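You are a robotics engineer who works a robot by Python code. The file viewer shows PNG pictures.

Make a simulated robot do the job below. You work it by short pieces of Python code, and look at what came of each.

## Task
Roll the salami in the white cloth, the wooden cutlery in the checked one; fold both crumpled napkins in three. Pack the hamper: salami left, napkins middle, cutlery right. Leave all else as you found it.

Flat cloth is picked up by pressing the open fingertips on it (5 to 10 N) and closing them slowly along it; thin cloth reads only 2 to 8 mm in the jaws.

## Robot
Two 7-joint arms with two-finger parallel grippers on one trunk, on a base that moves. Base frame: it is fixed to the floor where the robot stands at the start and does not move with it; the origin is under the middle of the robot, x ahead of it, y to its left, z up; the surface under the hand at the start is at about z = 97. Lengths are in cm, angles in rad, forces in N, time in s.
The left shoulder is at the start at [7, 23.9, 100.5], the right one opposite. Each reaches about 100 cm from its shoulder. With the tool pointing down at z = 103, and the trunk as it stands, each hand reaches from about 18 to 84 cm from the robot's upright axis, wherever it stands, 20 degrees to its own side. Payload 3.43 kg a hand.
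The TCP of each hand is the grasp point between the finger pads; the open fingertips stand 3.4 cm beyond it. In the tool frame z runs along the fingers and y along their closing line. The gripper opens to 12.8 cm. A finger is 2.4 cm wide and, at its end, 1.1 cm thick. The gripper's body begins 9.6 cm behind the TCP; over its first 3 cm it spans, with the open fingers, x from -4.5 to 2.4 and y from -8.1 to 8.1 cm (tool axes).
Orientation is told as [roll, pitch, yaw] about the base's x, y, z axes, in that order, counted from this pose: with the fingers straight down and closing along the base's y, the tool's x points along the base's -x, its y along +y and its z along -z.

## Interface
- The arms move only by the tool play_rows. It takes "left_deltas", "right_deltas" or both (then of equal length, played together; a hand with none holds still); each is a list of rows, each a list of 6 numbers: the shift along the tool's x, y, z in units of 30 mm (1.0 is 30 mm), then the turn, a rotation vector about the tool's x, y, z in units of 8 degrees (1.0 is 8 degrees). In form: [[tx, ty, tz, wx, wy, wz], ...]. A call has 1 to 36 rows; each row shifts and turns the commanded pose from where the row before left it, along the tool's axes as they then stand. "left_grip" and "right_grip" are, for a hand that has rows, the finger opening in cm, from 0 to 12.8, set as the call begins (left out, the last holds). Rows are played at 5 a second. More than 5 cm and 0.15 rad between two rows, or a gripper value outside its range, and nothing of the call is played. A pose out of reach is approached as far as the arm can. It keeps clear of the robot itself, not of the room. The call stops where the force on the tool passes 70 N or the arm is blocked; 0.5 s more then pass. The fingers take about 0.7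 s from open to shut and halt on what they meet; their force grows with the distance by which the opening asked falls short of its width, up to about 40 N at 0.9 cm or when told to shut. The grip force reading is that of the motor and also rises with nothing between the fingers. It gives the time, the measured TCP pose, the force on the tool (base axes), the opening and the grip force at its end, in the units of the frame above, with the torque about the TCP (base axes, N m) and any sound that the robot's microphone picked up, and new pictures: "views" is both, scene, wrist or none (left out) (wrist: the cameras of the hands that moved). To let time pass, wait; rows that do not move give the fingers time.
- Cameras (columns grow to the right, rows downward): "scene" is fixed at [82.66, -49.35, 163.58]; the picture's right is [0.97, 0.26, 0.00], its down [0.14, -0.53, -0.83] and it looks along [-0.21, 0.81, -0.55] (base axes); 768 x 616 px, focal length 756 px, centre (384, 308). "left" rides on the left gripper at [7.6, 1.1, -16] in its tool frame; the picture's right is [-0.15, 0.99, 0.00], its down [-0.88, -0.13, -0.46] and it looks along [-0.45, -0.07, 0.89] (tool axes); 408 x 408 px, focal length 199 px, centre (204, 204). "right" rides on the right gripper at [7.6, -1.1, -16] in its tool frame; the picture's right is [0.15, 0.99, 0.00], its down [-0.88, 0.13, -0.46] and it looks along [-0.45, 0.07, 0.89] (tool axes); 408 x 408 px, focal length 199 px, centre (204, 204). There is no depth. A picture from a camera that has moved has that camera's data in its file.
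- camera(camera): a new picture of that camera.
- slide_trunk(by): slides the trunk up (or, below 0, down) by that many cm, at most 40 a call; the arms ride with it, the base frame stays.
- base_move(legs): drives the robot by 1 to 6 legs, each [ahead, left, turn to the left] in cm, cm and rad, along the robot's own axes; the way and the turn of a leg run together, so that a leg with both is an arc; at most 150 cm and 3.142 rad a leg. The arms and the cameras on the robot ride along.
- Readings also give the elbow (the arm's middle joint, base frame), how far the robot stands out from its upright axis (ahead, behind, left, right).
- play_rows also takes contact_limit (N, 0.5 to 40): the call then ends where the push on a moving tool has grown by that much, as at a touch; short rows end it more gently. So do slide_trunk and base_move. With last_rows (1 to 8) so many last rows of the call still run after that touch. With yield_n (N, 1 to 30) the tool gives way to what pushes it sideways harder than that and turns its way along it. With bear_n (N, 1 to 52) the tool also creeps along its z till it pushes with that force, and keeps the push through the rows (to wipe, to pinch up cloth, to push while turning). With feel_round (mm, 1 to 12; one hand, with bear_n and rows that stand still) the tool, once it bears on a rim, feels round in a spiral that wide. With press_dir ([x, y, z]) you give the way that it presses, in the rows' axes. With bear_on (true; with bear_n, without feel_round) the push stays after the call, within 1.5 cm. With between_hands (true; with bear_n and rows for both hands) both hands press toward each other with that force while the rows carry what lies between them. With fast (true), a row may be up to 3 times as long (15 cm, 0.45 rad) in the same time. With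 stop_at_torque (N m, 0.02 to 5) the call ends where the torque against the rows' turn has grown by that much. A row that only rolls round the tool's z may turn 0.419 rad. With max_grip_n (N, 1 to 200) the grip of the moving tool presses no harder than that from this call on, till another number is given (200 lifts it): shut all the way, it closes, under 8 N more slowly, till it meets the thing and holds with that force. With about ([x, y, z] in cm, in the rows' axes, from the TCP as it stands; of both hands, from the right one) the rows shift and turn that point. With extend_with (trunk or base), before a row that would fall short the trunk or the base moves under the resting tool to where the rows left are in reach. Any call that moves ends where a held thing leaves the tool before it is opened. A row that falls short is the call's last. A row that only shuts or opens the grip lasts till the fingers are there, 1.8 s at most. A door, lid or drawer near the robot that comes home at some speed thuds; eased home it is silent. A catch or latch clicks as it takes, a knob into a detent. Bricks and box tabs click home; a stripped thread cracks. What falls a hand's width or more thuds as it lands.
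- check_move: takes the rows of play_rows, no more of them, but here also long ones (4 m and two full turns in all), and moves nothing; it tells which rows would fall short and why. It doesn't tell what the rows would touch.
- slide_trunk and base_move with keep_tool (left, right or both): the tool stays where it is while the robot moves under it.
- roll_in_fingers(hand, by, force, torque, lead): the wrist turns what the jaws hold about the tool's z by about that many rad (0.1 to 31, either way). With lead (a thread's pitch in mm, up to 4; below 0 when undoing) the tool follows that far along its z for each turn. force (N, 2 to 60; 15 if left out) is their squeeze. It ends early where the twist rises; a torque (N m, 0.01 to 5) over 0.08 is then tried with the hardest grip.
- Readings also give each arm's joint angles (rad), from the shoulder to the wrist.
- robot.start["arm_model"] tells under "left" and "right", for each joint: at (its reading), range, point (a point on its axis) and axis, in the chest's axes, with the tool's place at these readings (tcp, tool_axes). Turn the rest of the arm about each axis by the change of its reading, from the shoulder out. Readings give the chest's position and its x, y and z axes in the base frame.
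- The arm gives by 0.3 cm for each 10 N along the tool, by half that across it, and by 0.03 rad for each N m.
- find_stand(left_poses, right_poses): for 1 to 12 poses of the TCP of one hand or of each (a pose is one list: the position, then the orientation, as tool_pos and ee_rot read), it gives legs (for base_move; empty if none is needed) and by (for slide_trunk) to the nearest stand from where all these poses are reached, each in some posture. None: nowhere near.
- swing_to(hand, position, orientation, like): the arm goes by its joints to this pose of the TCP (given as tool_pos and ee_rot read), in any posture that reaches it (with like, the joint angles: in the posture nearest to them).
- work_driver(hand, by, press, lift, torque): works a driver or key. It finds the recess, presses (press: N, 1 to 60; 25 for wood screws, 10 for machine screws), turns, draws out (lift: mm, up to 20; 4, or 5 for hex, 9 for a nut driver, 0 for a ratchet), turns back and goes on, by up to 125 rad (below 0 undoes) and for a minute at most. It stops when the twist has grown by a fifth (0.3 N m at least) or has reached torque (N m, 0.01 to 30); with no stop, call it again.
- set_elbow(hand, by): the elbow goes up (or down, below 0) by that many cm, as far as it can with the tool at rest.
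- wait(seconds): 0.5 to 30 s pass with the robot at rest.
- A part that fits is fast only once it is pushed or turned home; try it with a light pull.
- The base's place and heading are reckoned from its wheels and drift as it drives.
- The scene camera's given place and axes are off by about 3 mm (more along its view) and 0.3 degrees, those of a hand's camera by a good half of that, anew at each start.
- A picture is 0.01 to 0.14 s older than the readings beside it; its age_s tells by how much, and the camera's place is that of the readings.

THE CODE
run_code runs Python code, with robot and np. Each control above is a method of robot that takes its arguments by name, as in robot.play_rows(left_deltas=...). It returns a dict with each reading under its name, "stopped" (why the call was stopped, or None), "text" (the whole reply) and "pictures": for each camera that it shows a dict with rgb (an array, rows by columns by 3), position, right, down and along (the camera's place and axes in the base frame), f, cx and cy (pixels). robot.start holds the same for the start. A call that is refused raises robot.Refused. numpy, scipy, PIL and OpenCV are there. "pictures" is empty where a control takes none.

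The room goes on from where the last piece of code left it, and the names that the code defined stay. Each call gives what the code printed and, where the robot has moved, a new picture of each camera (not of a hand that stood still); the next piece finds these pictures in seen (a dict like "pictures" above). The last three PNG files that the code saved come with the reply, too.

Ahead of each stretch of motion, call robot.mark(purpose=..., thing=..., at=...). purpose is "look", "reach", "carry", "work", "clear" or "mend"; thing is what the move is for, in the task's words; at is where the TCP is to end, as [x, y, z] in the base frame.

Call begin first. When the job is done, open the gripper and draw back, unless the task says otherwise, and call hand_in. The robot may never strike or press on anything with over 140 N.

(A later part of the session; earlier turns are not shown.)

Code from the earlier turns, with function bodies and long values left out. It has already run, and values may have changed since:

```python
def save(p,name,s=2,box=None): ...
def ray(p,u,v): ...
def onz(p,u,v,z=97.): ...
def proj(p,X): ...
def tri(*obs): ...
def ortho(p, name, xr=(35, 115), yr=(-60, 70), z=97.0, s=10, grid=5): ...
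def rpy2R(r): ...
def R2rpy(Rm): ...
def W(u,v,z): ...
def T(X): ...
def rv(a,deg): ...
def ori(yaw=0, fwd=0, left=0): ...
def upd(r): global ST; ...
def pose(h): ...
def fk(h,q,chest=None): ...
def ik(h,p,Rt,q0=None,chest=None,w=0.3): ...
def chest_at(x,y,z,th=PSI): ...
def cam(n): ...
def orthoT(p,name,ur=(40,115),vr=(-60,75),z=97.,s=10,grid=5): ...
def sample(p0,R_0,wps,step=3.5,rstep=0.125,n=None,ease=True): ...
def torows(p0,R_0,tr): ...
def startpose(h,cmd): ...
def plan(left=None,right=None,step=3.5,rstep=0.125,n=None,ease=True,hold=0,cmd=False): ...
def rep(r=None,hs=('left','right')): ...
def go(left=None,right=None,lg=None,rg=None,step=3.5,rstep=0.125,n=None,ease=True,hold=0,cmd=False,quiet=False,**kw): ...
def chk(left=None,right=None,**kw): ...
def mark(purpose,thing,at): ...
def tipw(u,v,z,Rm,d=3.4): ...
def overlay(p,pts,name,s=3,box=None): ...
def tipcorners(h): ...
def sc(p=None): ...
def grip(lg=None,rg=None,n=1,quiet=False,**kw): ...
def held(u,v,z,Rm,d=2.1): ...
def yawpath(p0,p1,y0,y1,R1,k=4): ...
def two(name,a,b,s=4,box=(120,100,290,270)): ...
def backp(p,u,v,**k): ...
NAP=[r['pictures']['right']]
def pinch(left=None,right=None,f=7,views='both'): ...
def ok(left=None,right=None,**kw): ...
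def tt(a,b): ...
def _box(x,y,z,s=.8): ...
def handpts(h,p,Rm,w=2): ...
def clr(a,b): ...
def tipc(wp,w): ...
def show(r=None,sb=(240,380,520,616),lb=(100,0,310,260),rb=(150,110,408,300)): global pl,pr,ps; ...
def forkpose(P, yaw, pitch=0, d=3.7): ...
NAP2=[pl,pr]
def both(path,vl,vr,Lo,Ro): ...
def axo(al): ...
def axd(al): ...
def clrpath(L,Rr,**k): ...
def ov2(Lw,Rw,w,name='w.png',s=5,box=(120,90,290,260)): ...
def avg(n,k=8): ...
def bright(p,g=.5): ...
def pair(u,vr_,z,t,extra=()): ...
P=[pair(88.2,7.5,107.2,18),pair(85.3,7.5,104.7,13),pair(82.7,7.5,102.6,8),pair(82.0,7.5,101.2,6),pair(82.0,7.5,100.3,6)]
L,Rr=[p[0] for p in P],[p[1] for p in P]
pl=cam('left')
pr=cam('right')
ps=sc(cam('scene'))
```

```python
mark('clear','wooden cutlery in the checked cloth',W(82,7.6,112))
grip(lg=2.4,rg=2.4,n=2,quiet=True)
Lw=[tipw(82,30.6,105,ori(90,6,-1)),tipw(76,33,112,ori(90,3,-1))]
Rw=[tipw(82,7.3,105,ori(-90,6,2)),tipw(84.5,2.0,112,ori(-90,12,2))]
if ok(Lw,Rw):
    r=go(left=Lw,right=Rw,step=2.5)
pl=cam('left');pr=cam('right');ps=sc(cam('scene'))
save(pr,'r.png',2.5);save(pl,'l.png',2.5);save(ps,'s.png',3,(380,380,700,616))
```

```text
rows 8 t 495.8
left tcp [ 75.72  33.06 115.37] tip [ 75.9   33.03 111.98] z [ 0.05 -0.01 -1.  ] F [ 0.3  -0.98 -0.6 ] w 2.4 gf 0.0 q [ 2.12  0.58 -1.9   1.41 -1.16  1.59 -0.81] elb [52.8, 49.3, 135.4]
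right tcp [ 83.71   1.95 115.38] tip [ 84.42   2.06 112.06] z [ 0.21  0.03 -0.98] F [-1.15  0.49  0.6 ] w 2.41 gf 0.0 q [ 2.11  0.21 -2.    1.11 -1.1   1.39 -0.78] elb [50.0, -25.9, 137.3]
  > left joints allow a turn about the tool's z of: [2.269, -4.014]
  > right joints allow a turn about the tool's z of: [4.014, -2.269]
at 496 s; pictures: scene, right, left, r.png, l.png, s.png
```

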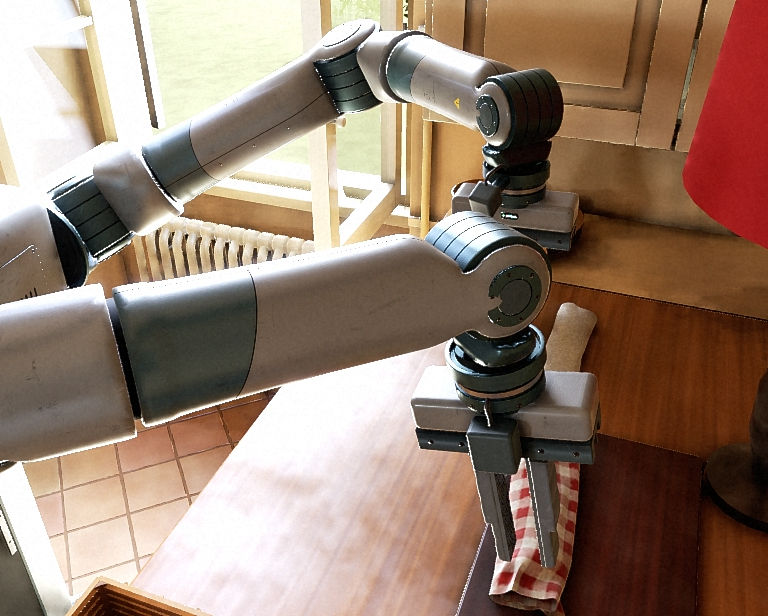

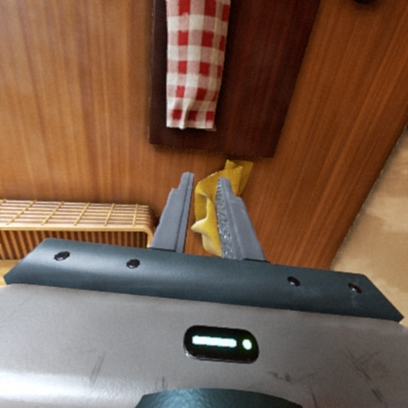

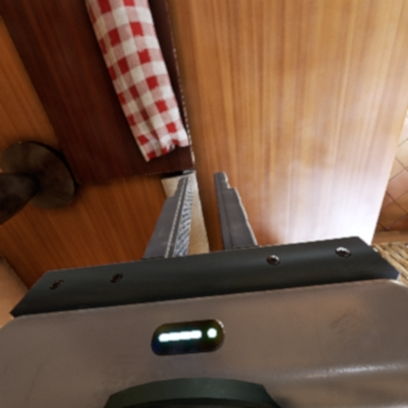

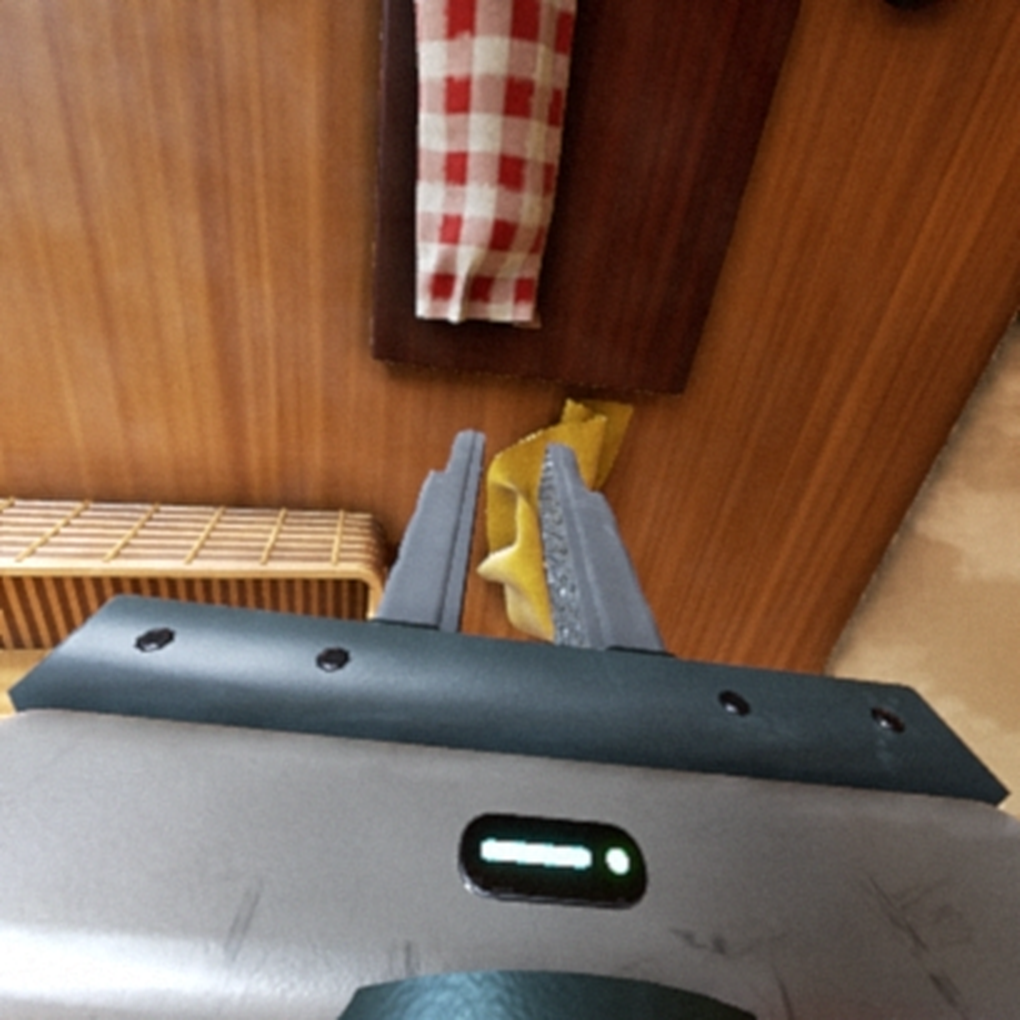

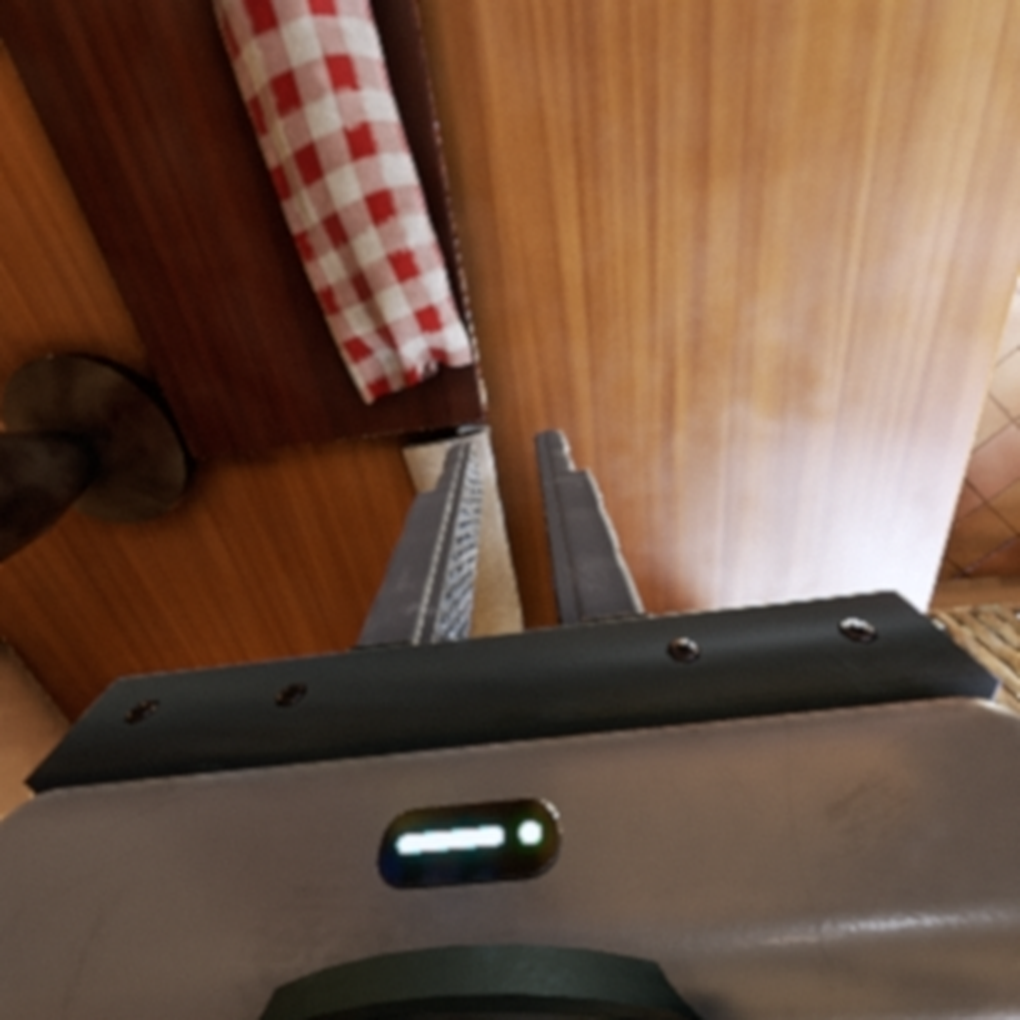

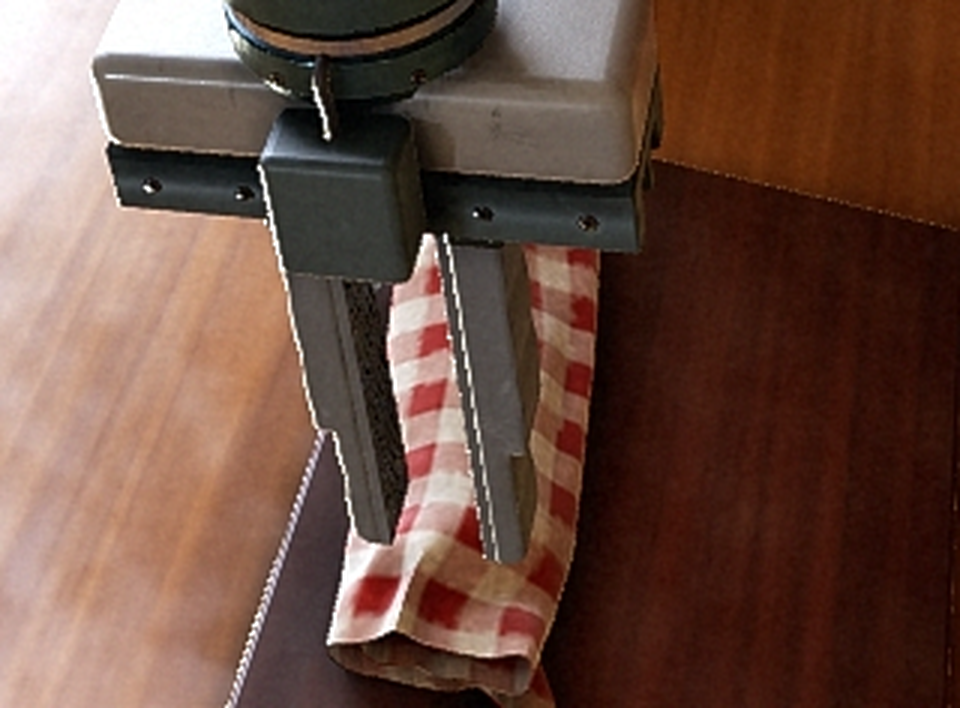

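```python
Y0=pr
save(bright(pr,1.3) if False else pr,'r.png',9,(175,145,275,265))
orthoT(pr,'o.png',(80,102),(-14,8),97.5,40,2)
for n_,p_ in enumerate(NAP):
    print(n_, type(p_), p_.keys() if isinstance(p_,dict) else '')
```

```text
0 <class 'dict'> dict_keys(['position', 'right', 'down', 'along', 'f', 'cx', 'cy', 'age_s', 'rgb'])
1 <class 'dict'> dict_keys(['position', 'right', 'down', 'along', 'f', 'cx', 'cy', 'age_s', 'rgb'])
2 <class 'dict'> dict_keys(['position', 'right', 'down', 'along', 'f', 'cx', 'cy', 'age_s', 'rgb'])
at 496 s; pictures: r.png, o.png
```

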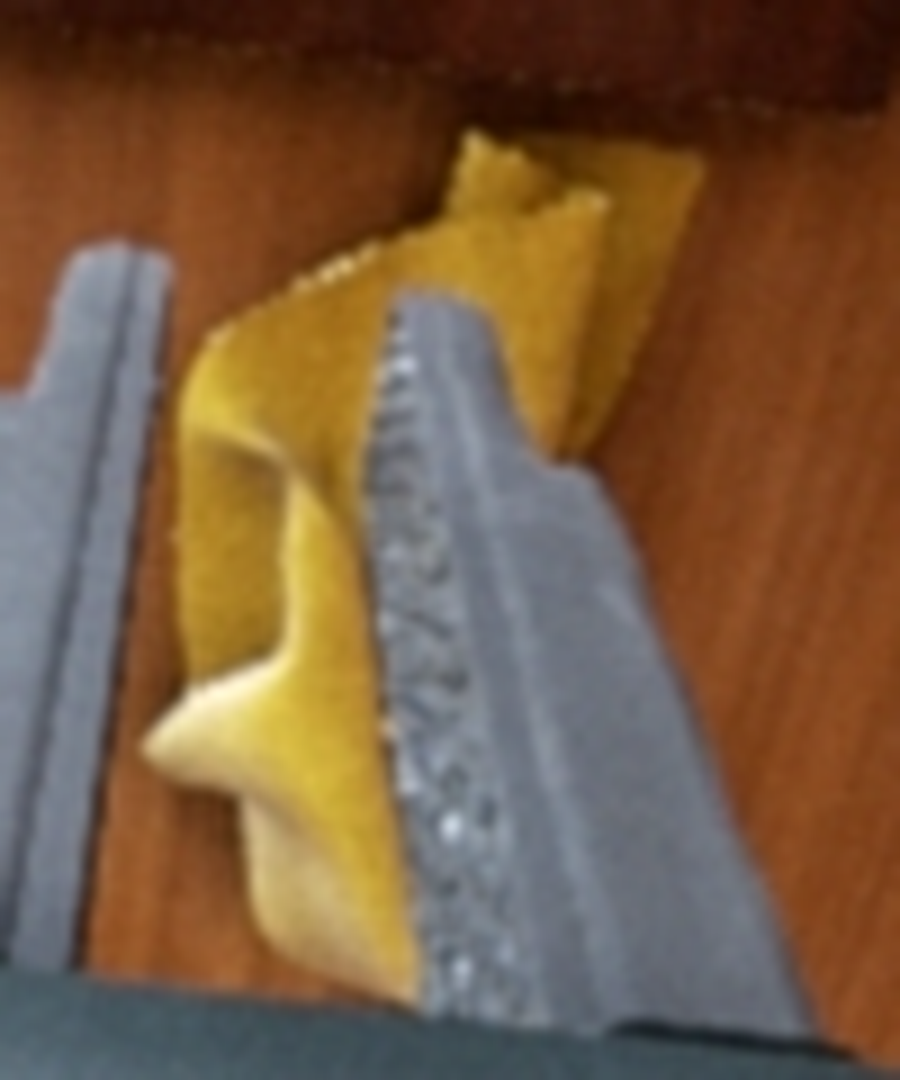

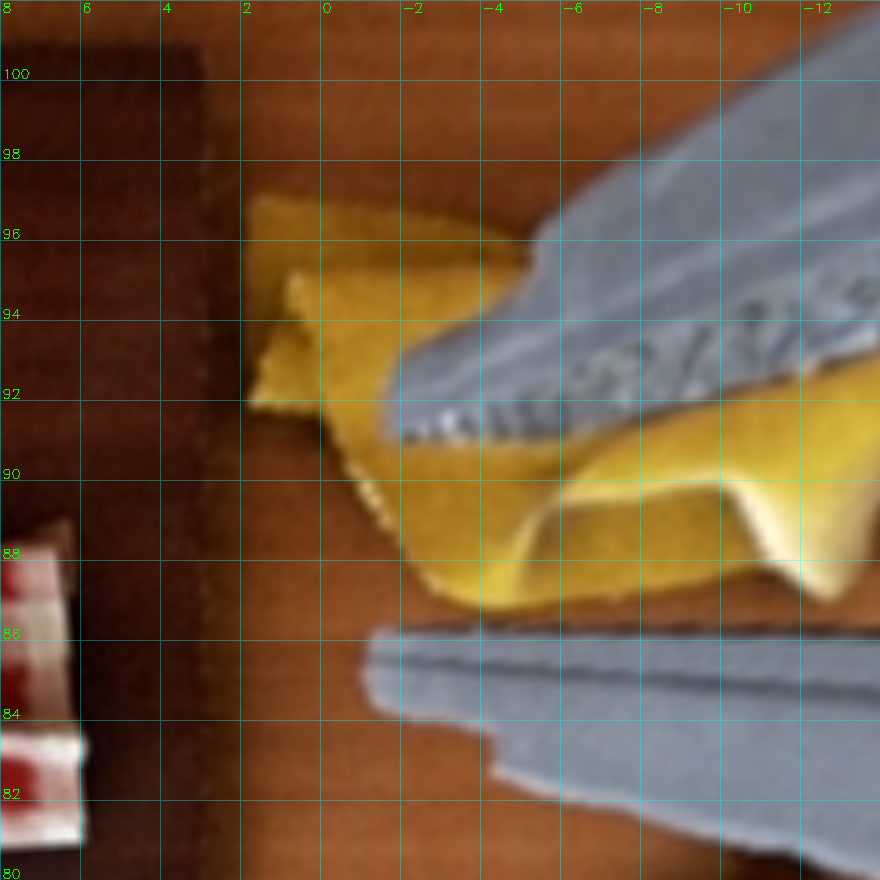

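```python
o18=ori(0,17,0)
mark('reach','yellow napkin corner',tipw(96.6,0,97.3,o18)[0])
Rw=[tipw(93.3,-0.2,104.5,o18)]
print(ok(None,Rw+[tipw(96.8,0,97.4,o18)]))
if ok(None,Rw+[tipw(96.8,0,97.4,o18)]):
    r=go(right=Rw,rg=2.5)
pr=cam('right');Y1=pr
save(pr,'r.png',6,(130,90,290,230))
orthoT(pr,'o.png',(84,104),(-12,8),97.15,40,2)
```

```text
True
rows 15 t 499.4
right tcp [ 92.38  -0.19 107.77] tip [ 93.38  -0.19 104.52] z [ 0.29 -0.   -0.96] F [0.24 0.63 1.4 ] w 2.41 gf 0.0 q [ 1.9   0.15 -1.91  0.85 -1.33  1.33 -2.48] elb [54.0, -23.6, 129.3]
  > right joints allow a turn about the tool's z of: [5.585, -0.524]
at 499 s; pictures: scene, right, r.png, o.png
```

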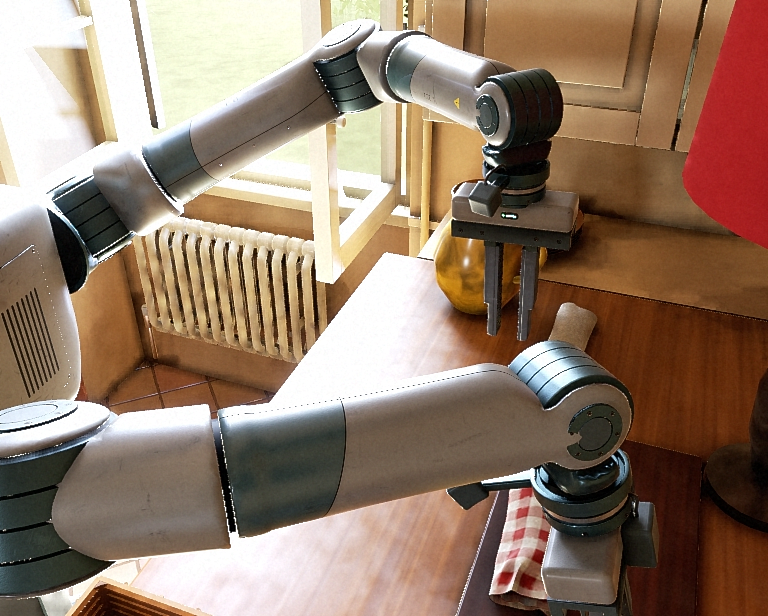

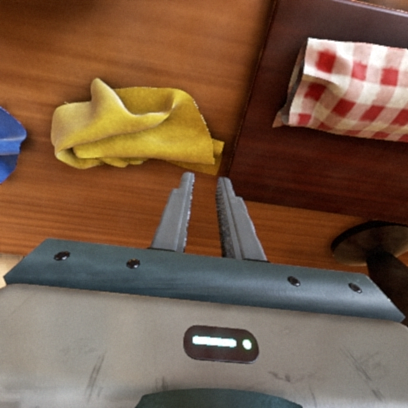

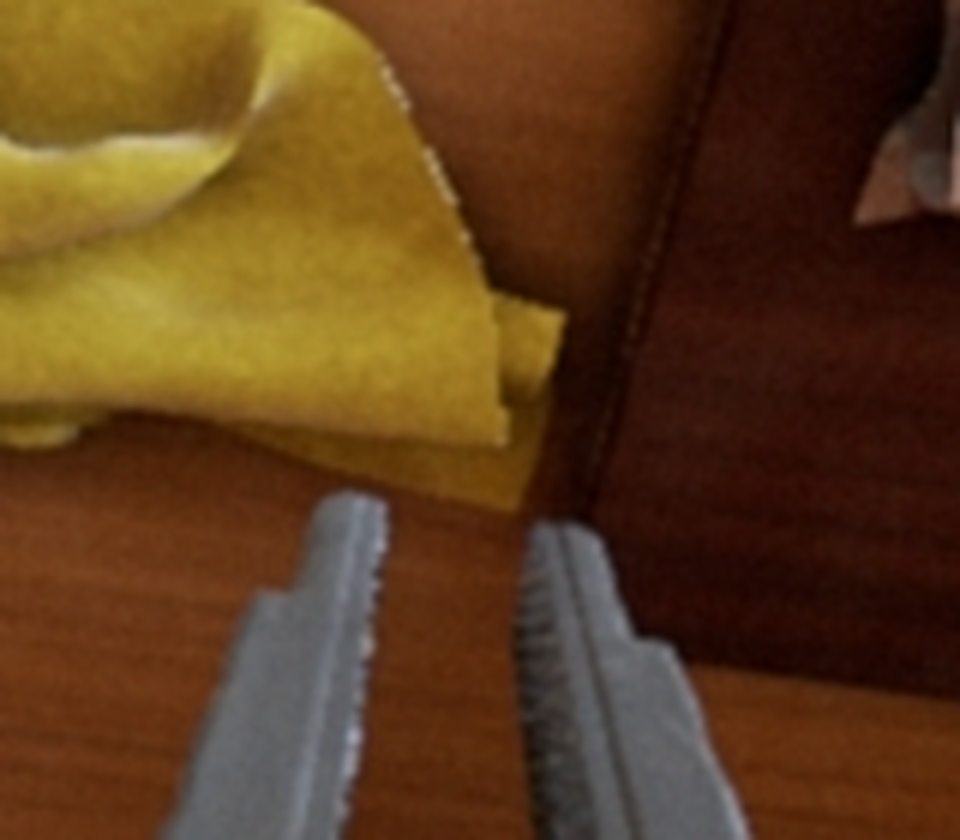

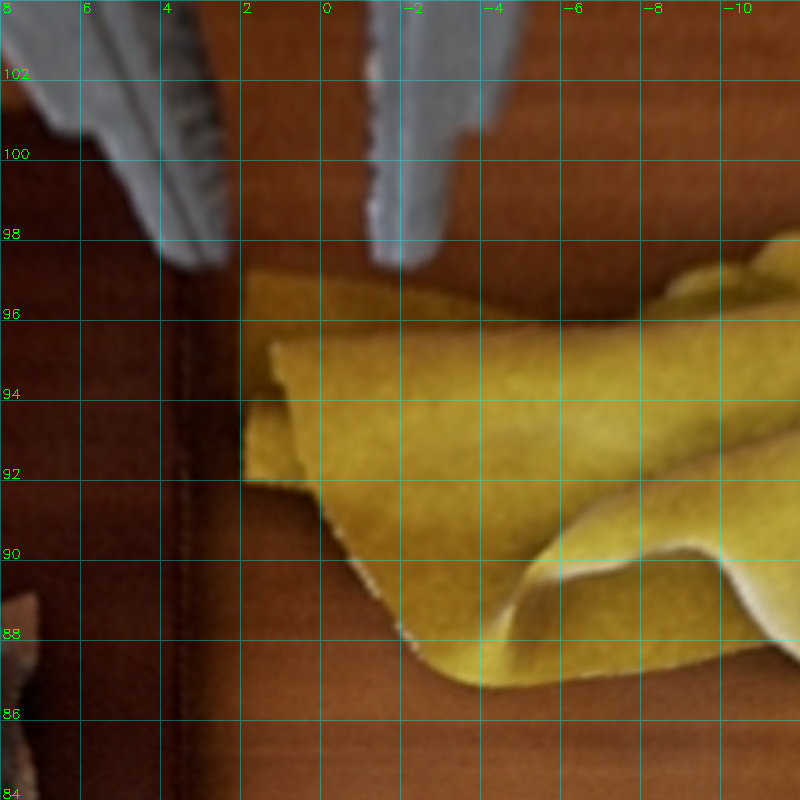

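```python
def P0(x,y): return (Y0,175+x/9,145+y/9)
def P1(x,y): return (Y1,130+x/6,90+y/6)
print('corner',tt(P0(703,158),P1(516,512)))
print('upper fold',tt(P0(605,203),P1(507,443)))
print('lower fold',tt(P0(472,133),P1(565,314)))
print('board edge',backp(Y1,130+595/6,90+510/6,z_=98.4),backp(Y1,130+650/6,90+270/6,z_=98.4))
```

```text
corner (array([96.96,  1.74, 97.54]), 0.03)
upper fold (array([94.29,  1.01, 98.98]), 0.1)
lower fold (array([91.81,  1.8 , 97.65]), 0.06)
board edge [95.95  3.4  98.4 ] [90.21  3.15 98.4 ]
at 499 s; pictures: none, as the robot has not moved
```

```python
go(right=[tipw(96.4,0.25,100.2,o18)],step=2.0,quiet=True)
r=go(right=[tipw(96.6,0.25,97.4,o18)],step=1.0,contact_limit=6)
pr=cam('right');save(pr,'r.png',7,(140,120,280,240))
```

```text
rows 5 t 502.6
right tcp [ 95.63   0.26 100.72] tip [96.64  0.25 97.47] z [ 0.3  -0.   -0.96] F [-0.66  0.54  2.9 ] w 2.41 gf 0.1 q [ 1.76  0.07 -1.92  0.64 -1.35  1.27 -2.58] elb [55.8, -20.1, 123.8]
  > right joints allow a turn about the tool's z of: [5.585, -0.349]
at 503 s; pictures: scene, right, r.png
```

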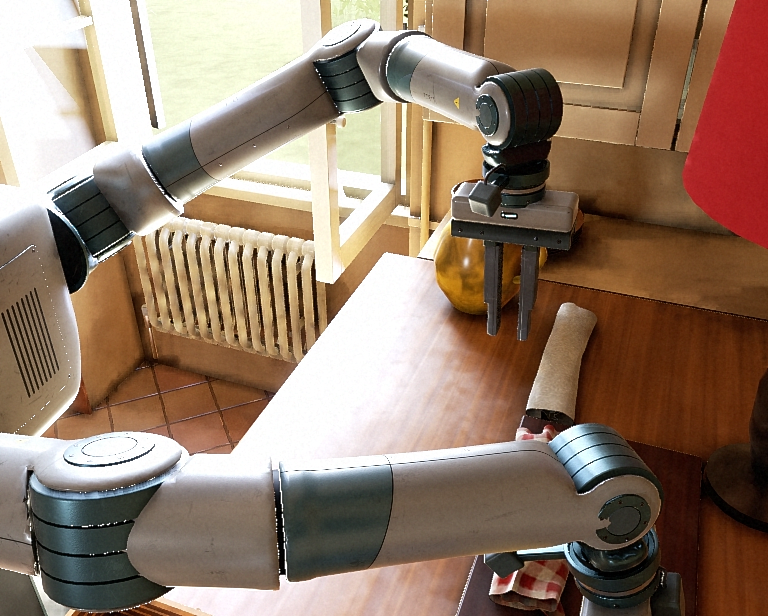

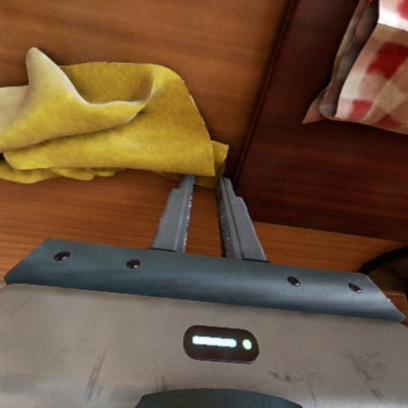

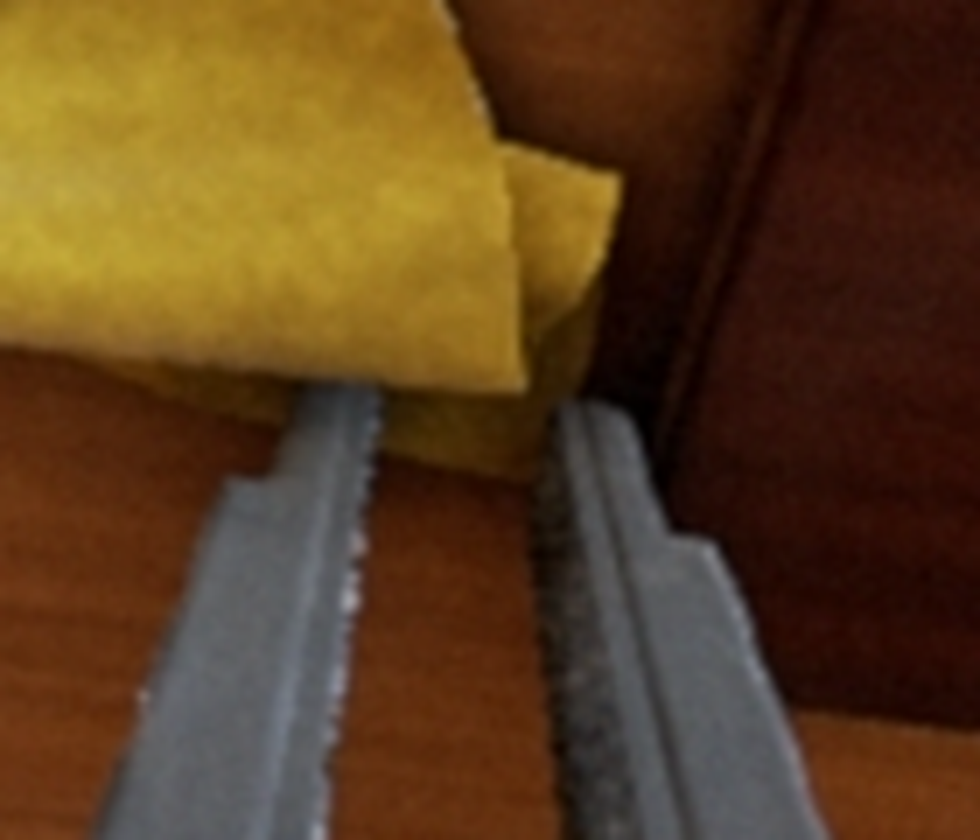

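```python
r=upd(robot.play_rows(right_deltas=[[0.]*6]*3,bear_n=7));rep(None,['right'])
r=grip(rg=0,n=6,max_grip_n=25,bear_n=7)
pr=cam('right');save(pr,'r.png',7,(140,120,280,240))
```

```text
right tcp [ 95.63   0.26 100.71] tip [96.64  0.25 97.46] z [ 0.3  -0.   -0.96] F [-1.14  0.39  6.9 ] w 2.41 gf 0.0 q [ 1.76  0.07 -1.92  0.64 -1.35  1.27 -2.58] elb [55.8, -20.0, 123.7]
right tcp [ 95.69   0.25 100.72] tip [96.69  0.24 97.47] z [ 0.29 -0.   -0.96] F [-1.13  0.29  7.1 ] w 0.0 gf 1.2 q [ 1.76  0.06 -1.91  0.63 -1.35  1.28 -2.58] elb [55.9, -19.8, 123.6]
  > left_mean force: [0.5, -0.61, -1.14]
  > right_mean force: [-1.04, 0.31, 7.06]
  > right joints allow a turn about the tool's z of: [5.585, -0.349]
at 510 s; pictures: scene, right, r.png
```

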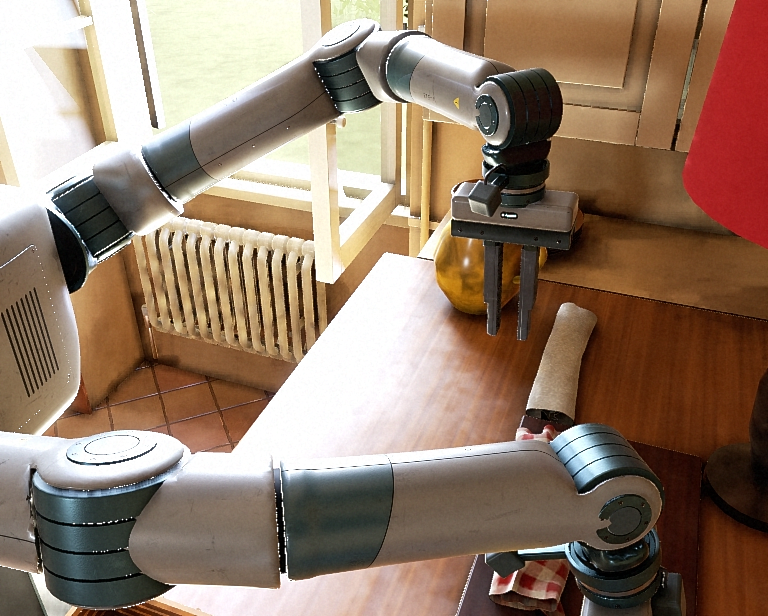

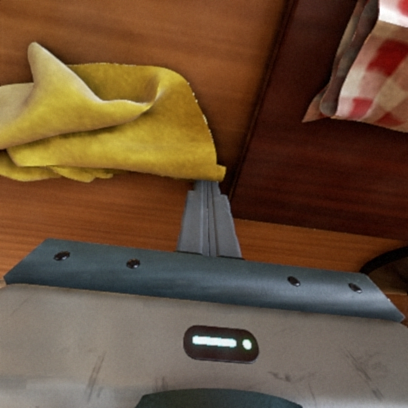

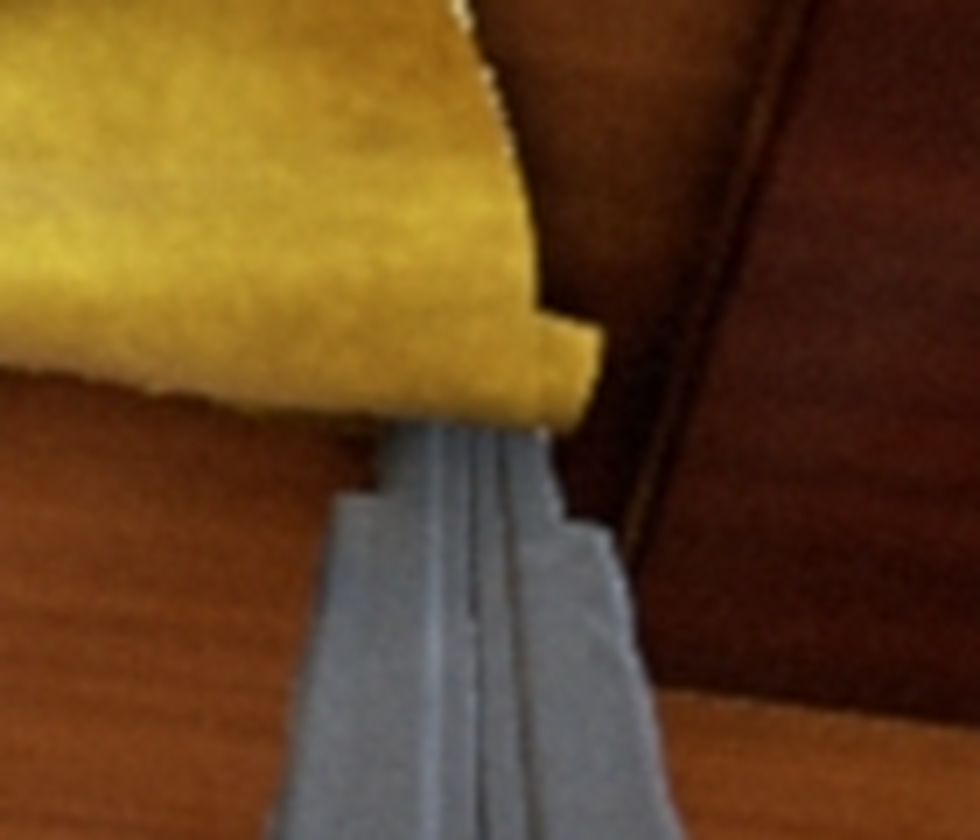

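```python
mark('carry','yellow napkin',tipw(96.5,0.2,102,o18)[0])
r=go(right=[tipw(96.8,0.2,101.5,o18)],step=1.5)
pr=cam('right');save(pr,'r.png',7,(140,110,280,230))
```

```text
rows 5 t 511.8
right tcp [ 95.8    0.16 104.41] tip [ 96.79   0.18 101.15] z [ 0.29  0.01 -0.96] F [-1.05  1.4   1.1 ] w 0.0 gf 0.0 q [ 1.8   0.04 -1.89  0.56 -1.33  1.33 -2.64] elb [55.7, -19.0, 125.2]
  > right joints allow a turn about the tool's z of: [5.76, -0.349]
at 512 s; pictures: scene, right, r.png
```

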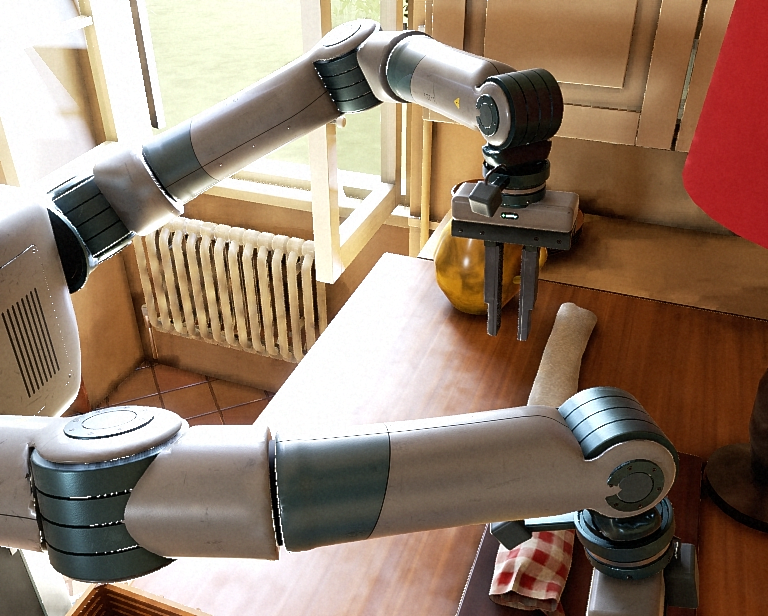

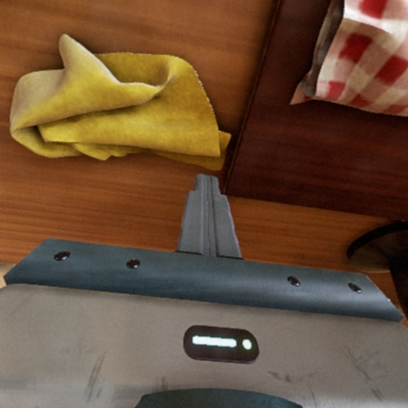

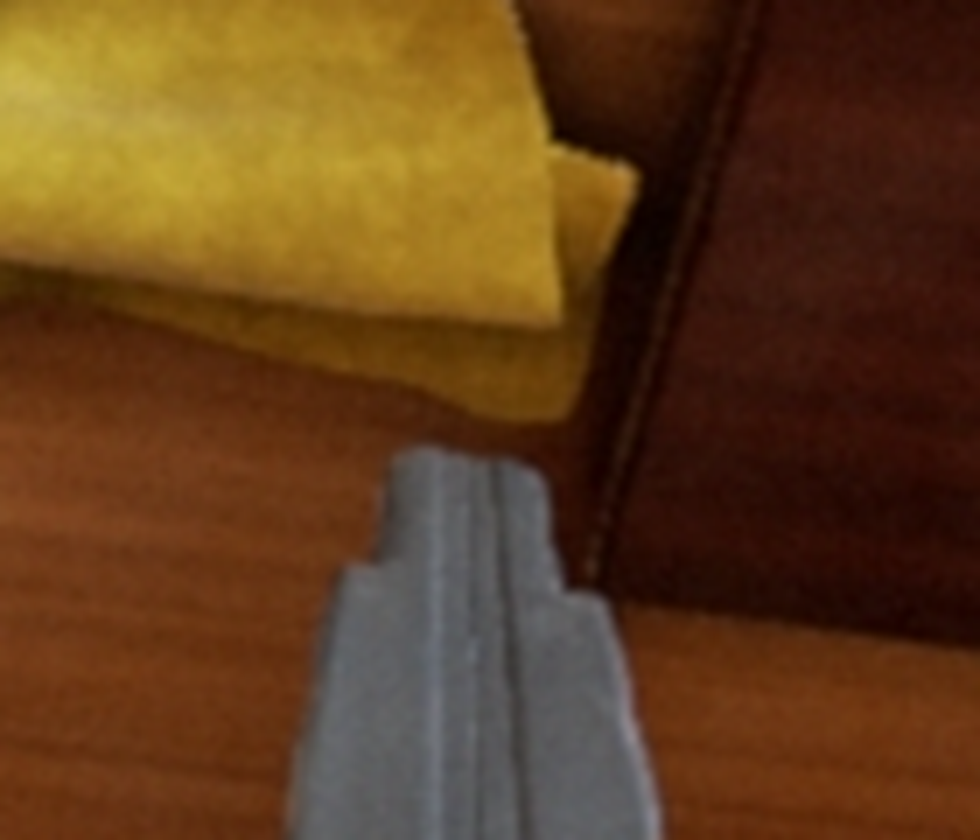

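```python
Y2=pr
def avgp(name,k=4):
    ps_=[cam(name) for _ in range(k)];p=dict(ps_[0]);p['rgb']=np.mean([q['rgb'] for q in ps_],0).astype(np.uint8);return p
Y2=avgp('right',5)
save(Y2,'r.png',5,(0,20,250,190))
save(Y1,'r1.png',5,(0,55,250,200))
orthoT(Y2,'o.png',(82,102),(-22,6),98.0,36,2)
```

```text
at 512 s; pictures: r.png, r1.png, o.png
```

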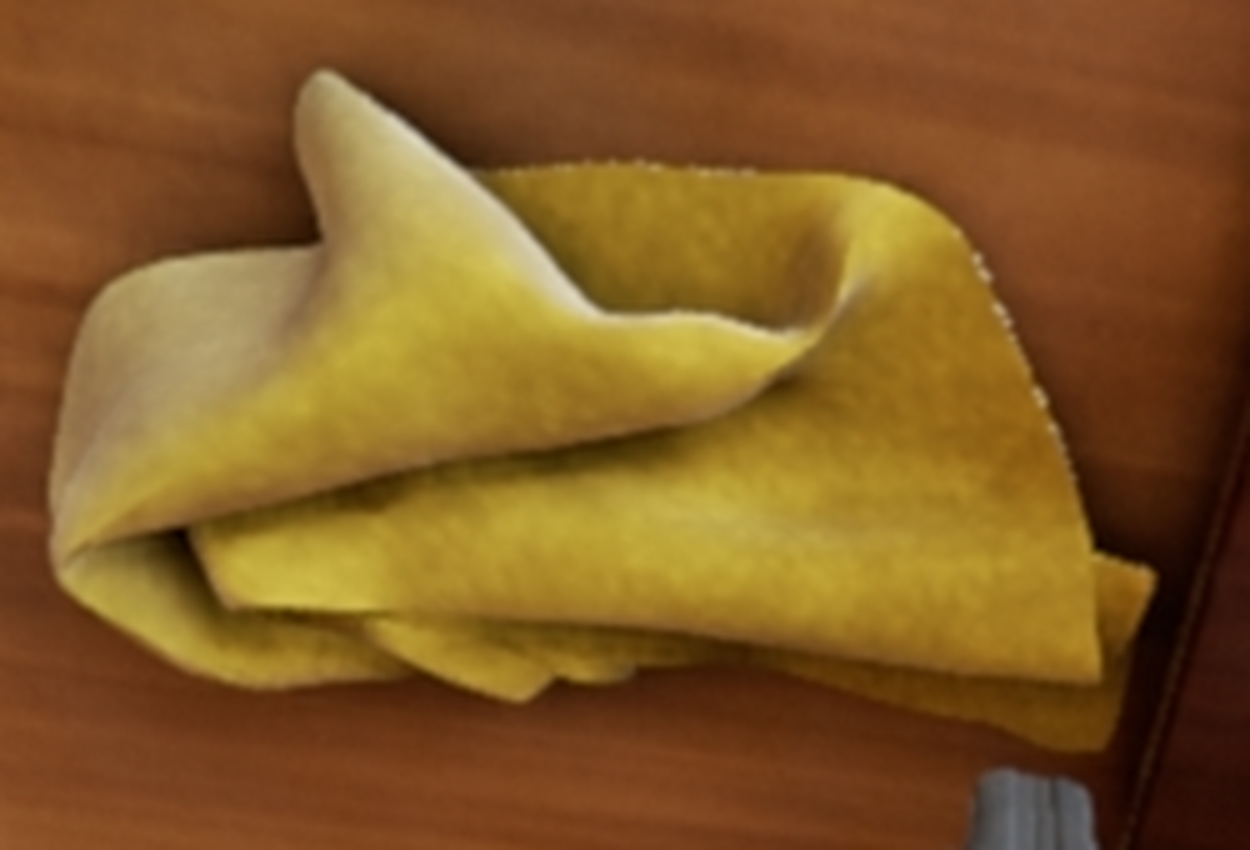

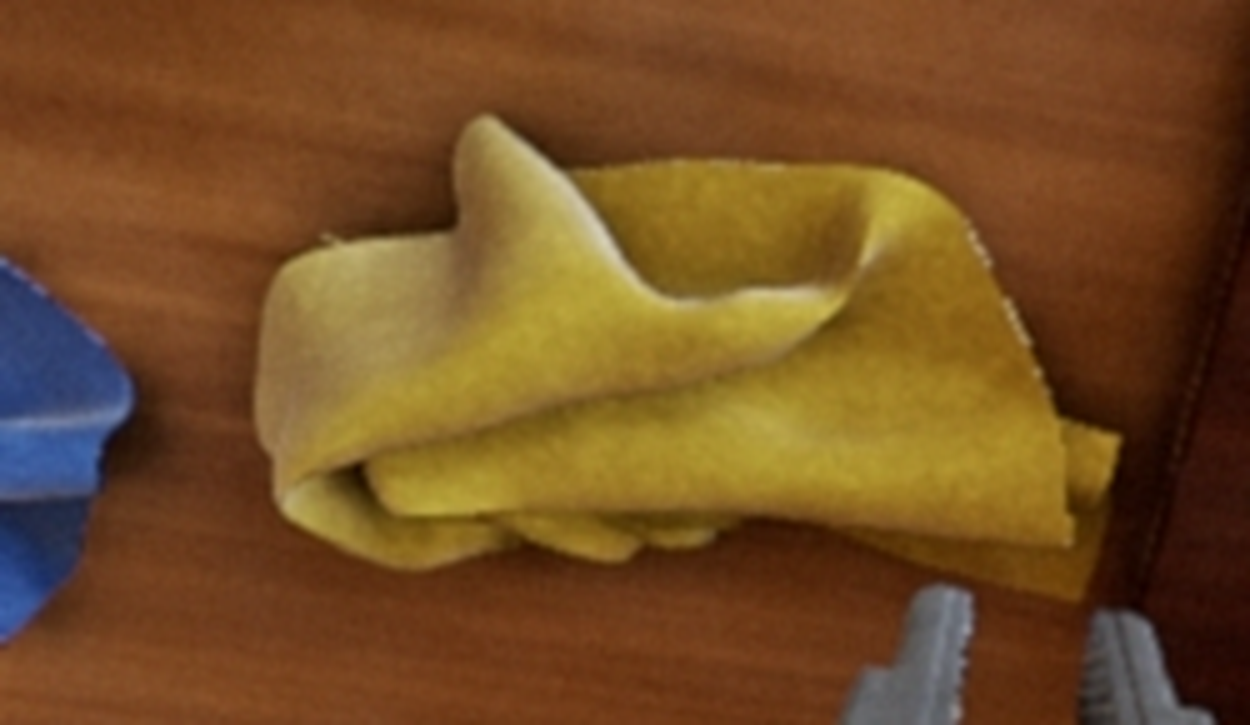

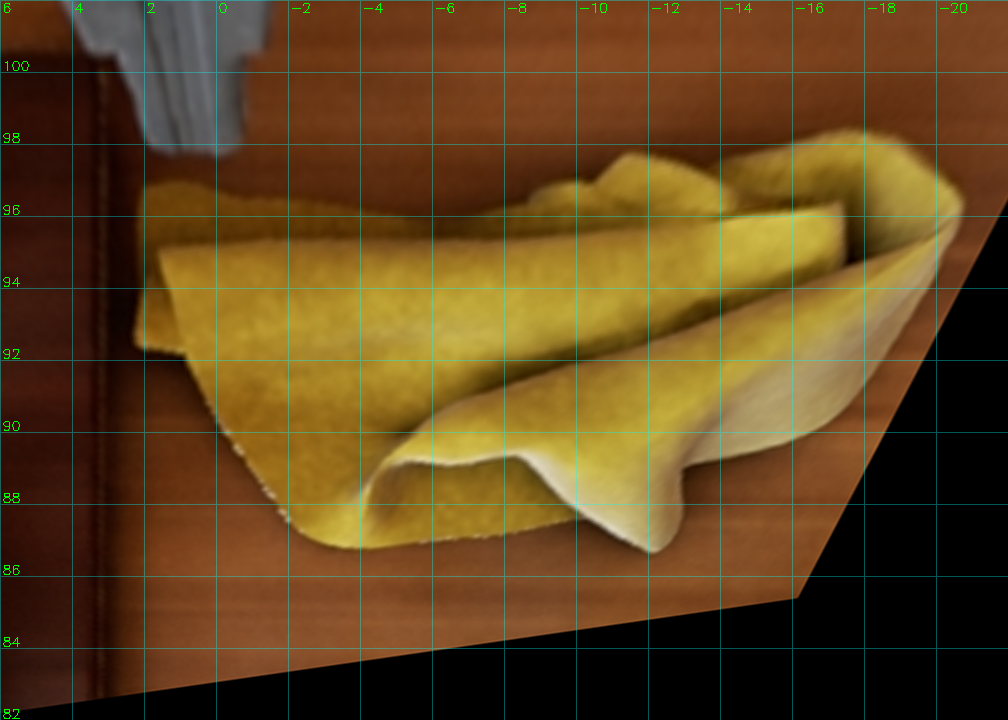

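```python
for n_,(x,y) in dict(corner=(1103,748),e2a=(1045,748),e2b=(985,720),e2c=(880,700),e2d=(780,665),e1=(1122,660)).items():
    print(n_,backp(Y2,x/5,20+y/5,z_=97.3).round(2))
print('upper fold',backp(Y2,1100/5,20+682/5,z_=99).round(2),backp(Y2,900/5,20+667/5,z_=99).round(2))
for t in (12,13,14,15):
    print(t,ok(None,[tipw(96.45,0.0,97.3,ori(0,t,0))]))
```

```text
corner [97.19  2.12 97.3 ]
e2a [97.42  0.74 97.3 ]
e2b [96.88 -0.79 97.3 ]
e2c [96.75 -3.29 97.3 ]
e2d [96.2  -5.61 97.3 ]
e1 [94.81  2.07 97.3 ]
upper fold [94.47  1.45 99.  ] [94.81 -2.73 99.  ]
12 True
13 True
14 True
15 True
at 512 s; pictures: scene
```

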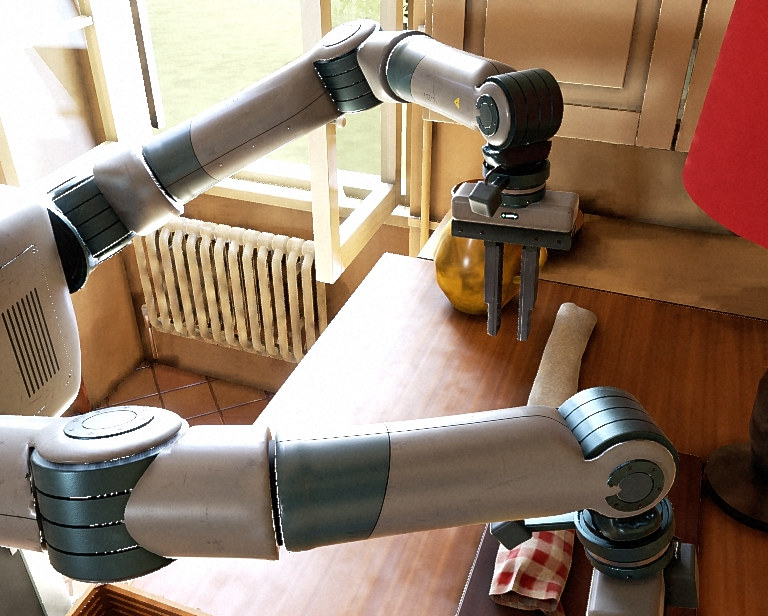

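```python
for t in (4,6,8,9,10,11):
    print(t,ok(None,[tipw(96.3,-0.2,97.3,ori(0,t,0))]))
```

```text
CHECK: right hand would fall short: row 2, 3, 4 (row 2: the arm is stretched; short by 1.2 cm and 0.07 rad; no clear posture reaches the last pose from here; it does with the base 10.0 cm ahead and 0.0 to the left; it does with the tool turned by [0.332, -0.401, 0.035] rad about the base axes; with extend_with the robot looks for a place from which the rows are in reach)
4 False
CHECK: right hand would fall short: row 2, 3, 4 (row 2: the arm is stretched; short by 0.9 cm and 0.052 rad; no clear posture reaches the last pose from here; it does with the base 10.0 cm ahead and 0.0 to the left; it does with the tool turned by [0.332, -0.401, 0.035] rad about the base axes; with extend_with the robot looks for a place from which the rows are in reach)
6 False
CHECK: right hand would fall short: row 1, 2 (row 1: the arm is stretched; short by 0.3 cm and 0.017 rad; no clear posture reaches the last pose from here; it does with the base 10.0 cm ahead and 0.0 to the left; it does with the tool turned by [0.332, -0.401, 0.052] rad about the base axes; with extend_with the robot looks for a place from which the rows are in reach)
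8 False
CHECK: right hand would fall short: row 2 (row 2: the arm is stretched; short by 1.9 cm and 0.07 rad; no clear posture reaches the last pose from here; it does with the base 10.0 cm ahead and 0.0 to the left; it does with the tool turned by [0.332, -0.401, 0.052] rad about the base axes; with extend_with the robot looks for a place from which the rows are in reach)
9 False
CHECK: right hand would fall short: row 2 (row 2: the arm is stretched; short by 1.5 cm and 0.052 rad; no clear posture reaches the last pose from here; it does with the base 10.0 cm ahead and 0.0 to the left; it does with the tool turned by [0.332, -0.401, 0.07] rad about the base axes; with extend_with the robot looks for a place from which the rows are in reach)
10 False
CHECK: right hand would fall short: row 2 (row 2: the arm is stretched; short by 0.8 cm and 0.017 rad; the last pose is in reach with the trunk moved by 5.0 cm; with extend_with the robot looks for a place from which the rows are in reach)
11 False
at 512 s; pictures: scene
```

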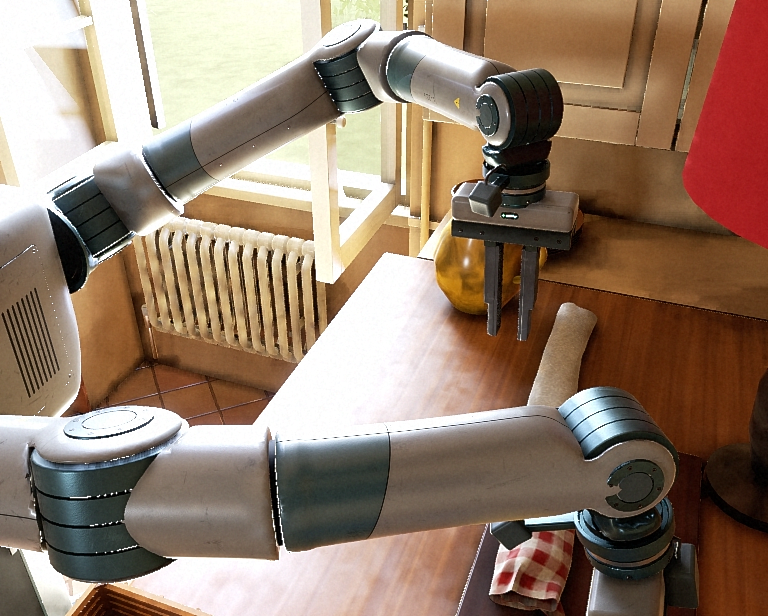

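```python
o12=ori(0,12.5,0)
mark('mend','yellow napkin corner',tipw(96.35,-0.3,97.4,o12)[0])
go(right=[tipw(96.5,-0.3,100.3,ori(0,14,0))],rg=2.6,n=4,quiet=True)
r=go(right=[tipw(96.35,-0.3,97.3,o12)],step=1.0,contact_limit=6)
pr=cam('right');save(pr,'r0.png',7,(140,120,280,240))
if T(pose('right')[0]+pose('right')[1][:,2]*3.4)[2]<97.8:
    r=upd(robot.play_rows(right_deltas=[[0.]*6]*2,bear_n=8));rep(None,['right'])
    r=grip(rg=0,n=6,max_grip_n=25,bear_n=8)
    pr=cam('right');save(pr,'r.png',7,(140,120,280,240))
```

```text
rows 5 t 515.8
right tcp [ 95.66  -0.3  100.7 ] tip [96.39 -0.29 97.38] z [ 0.22  0.   -0.98] F [-0.64  1.34  2.1 ] w 2.6 gf 0.1 q [ 1.72 -0.03 -1.87  0.36 -1.31  1.4  -2.75] elb [56.3, -15.8, 122.0]
  > right joints allow a turn about the tool's z of: [5.934, -0.175]
right tcp [ 95.67  -0.28 100.68] tip [96.4  -0.27 97.36] z [ 0.22  0.   -0.98] F [-0.83  1.22  6.7 ] w 2.6 gf 0.0 q [ 1.72 -0.04 -1.87  0.35 -1.31  1.4  -2.76] elb [56.3, -15.5, 121.9]
right tcp [ 95.69  -0.23 100.69] tip [96.43 -0.24 97.37] z [ 0.22 -0.   -0.98] F [-1.68  0.74  8.2 ] w 0.18 gf 24.5 q [ 1.71 -0.06 -1.87  0.31 -1.31  1.4  -2.78] elb [56.3, -14.7, 121.6]
  > left_mean force: [-0.58, -0.82, -0.61]
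  > right_mean force: [-1.52, 0.74, 7.86]
  > right joints allow a turn about the tool's z of: [5.934, -0.175]
at 519 s; pictures: scene, right, r0.png, r.png
```

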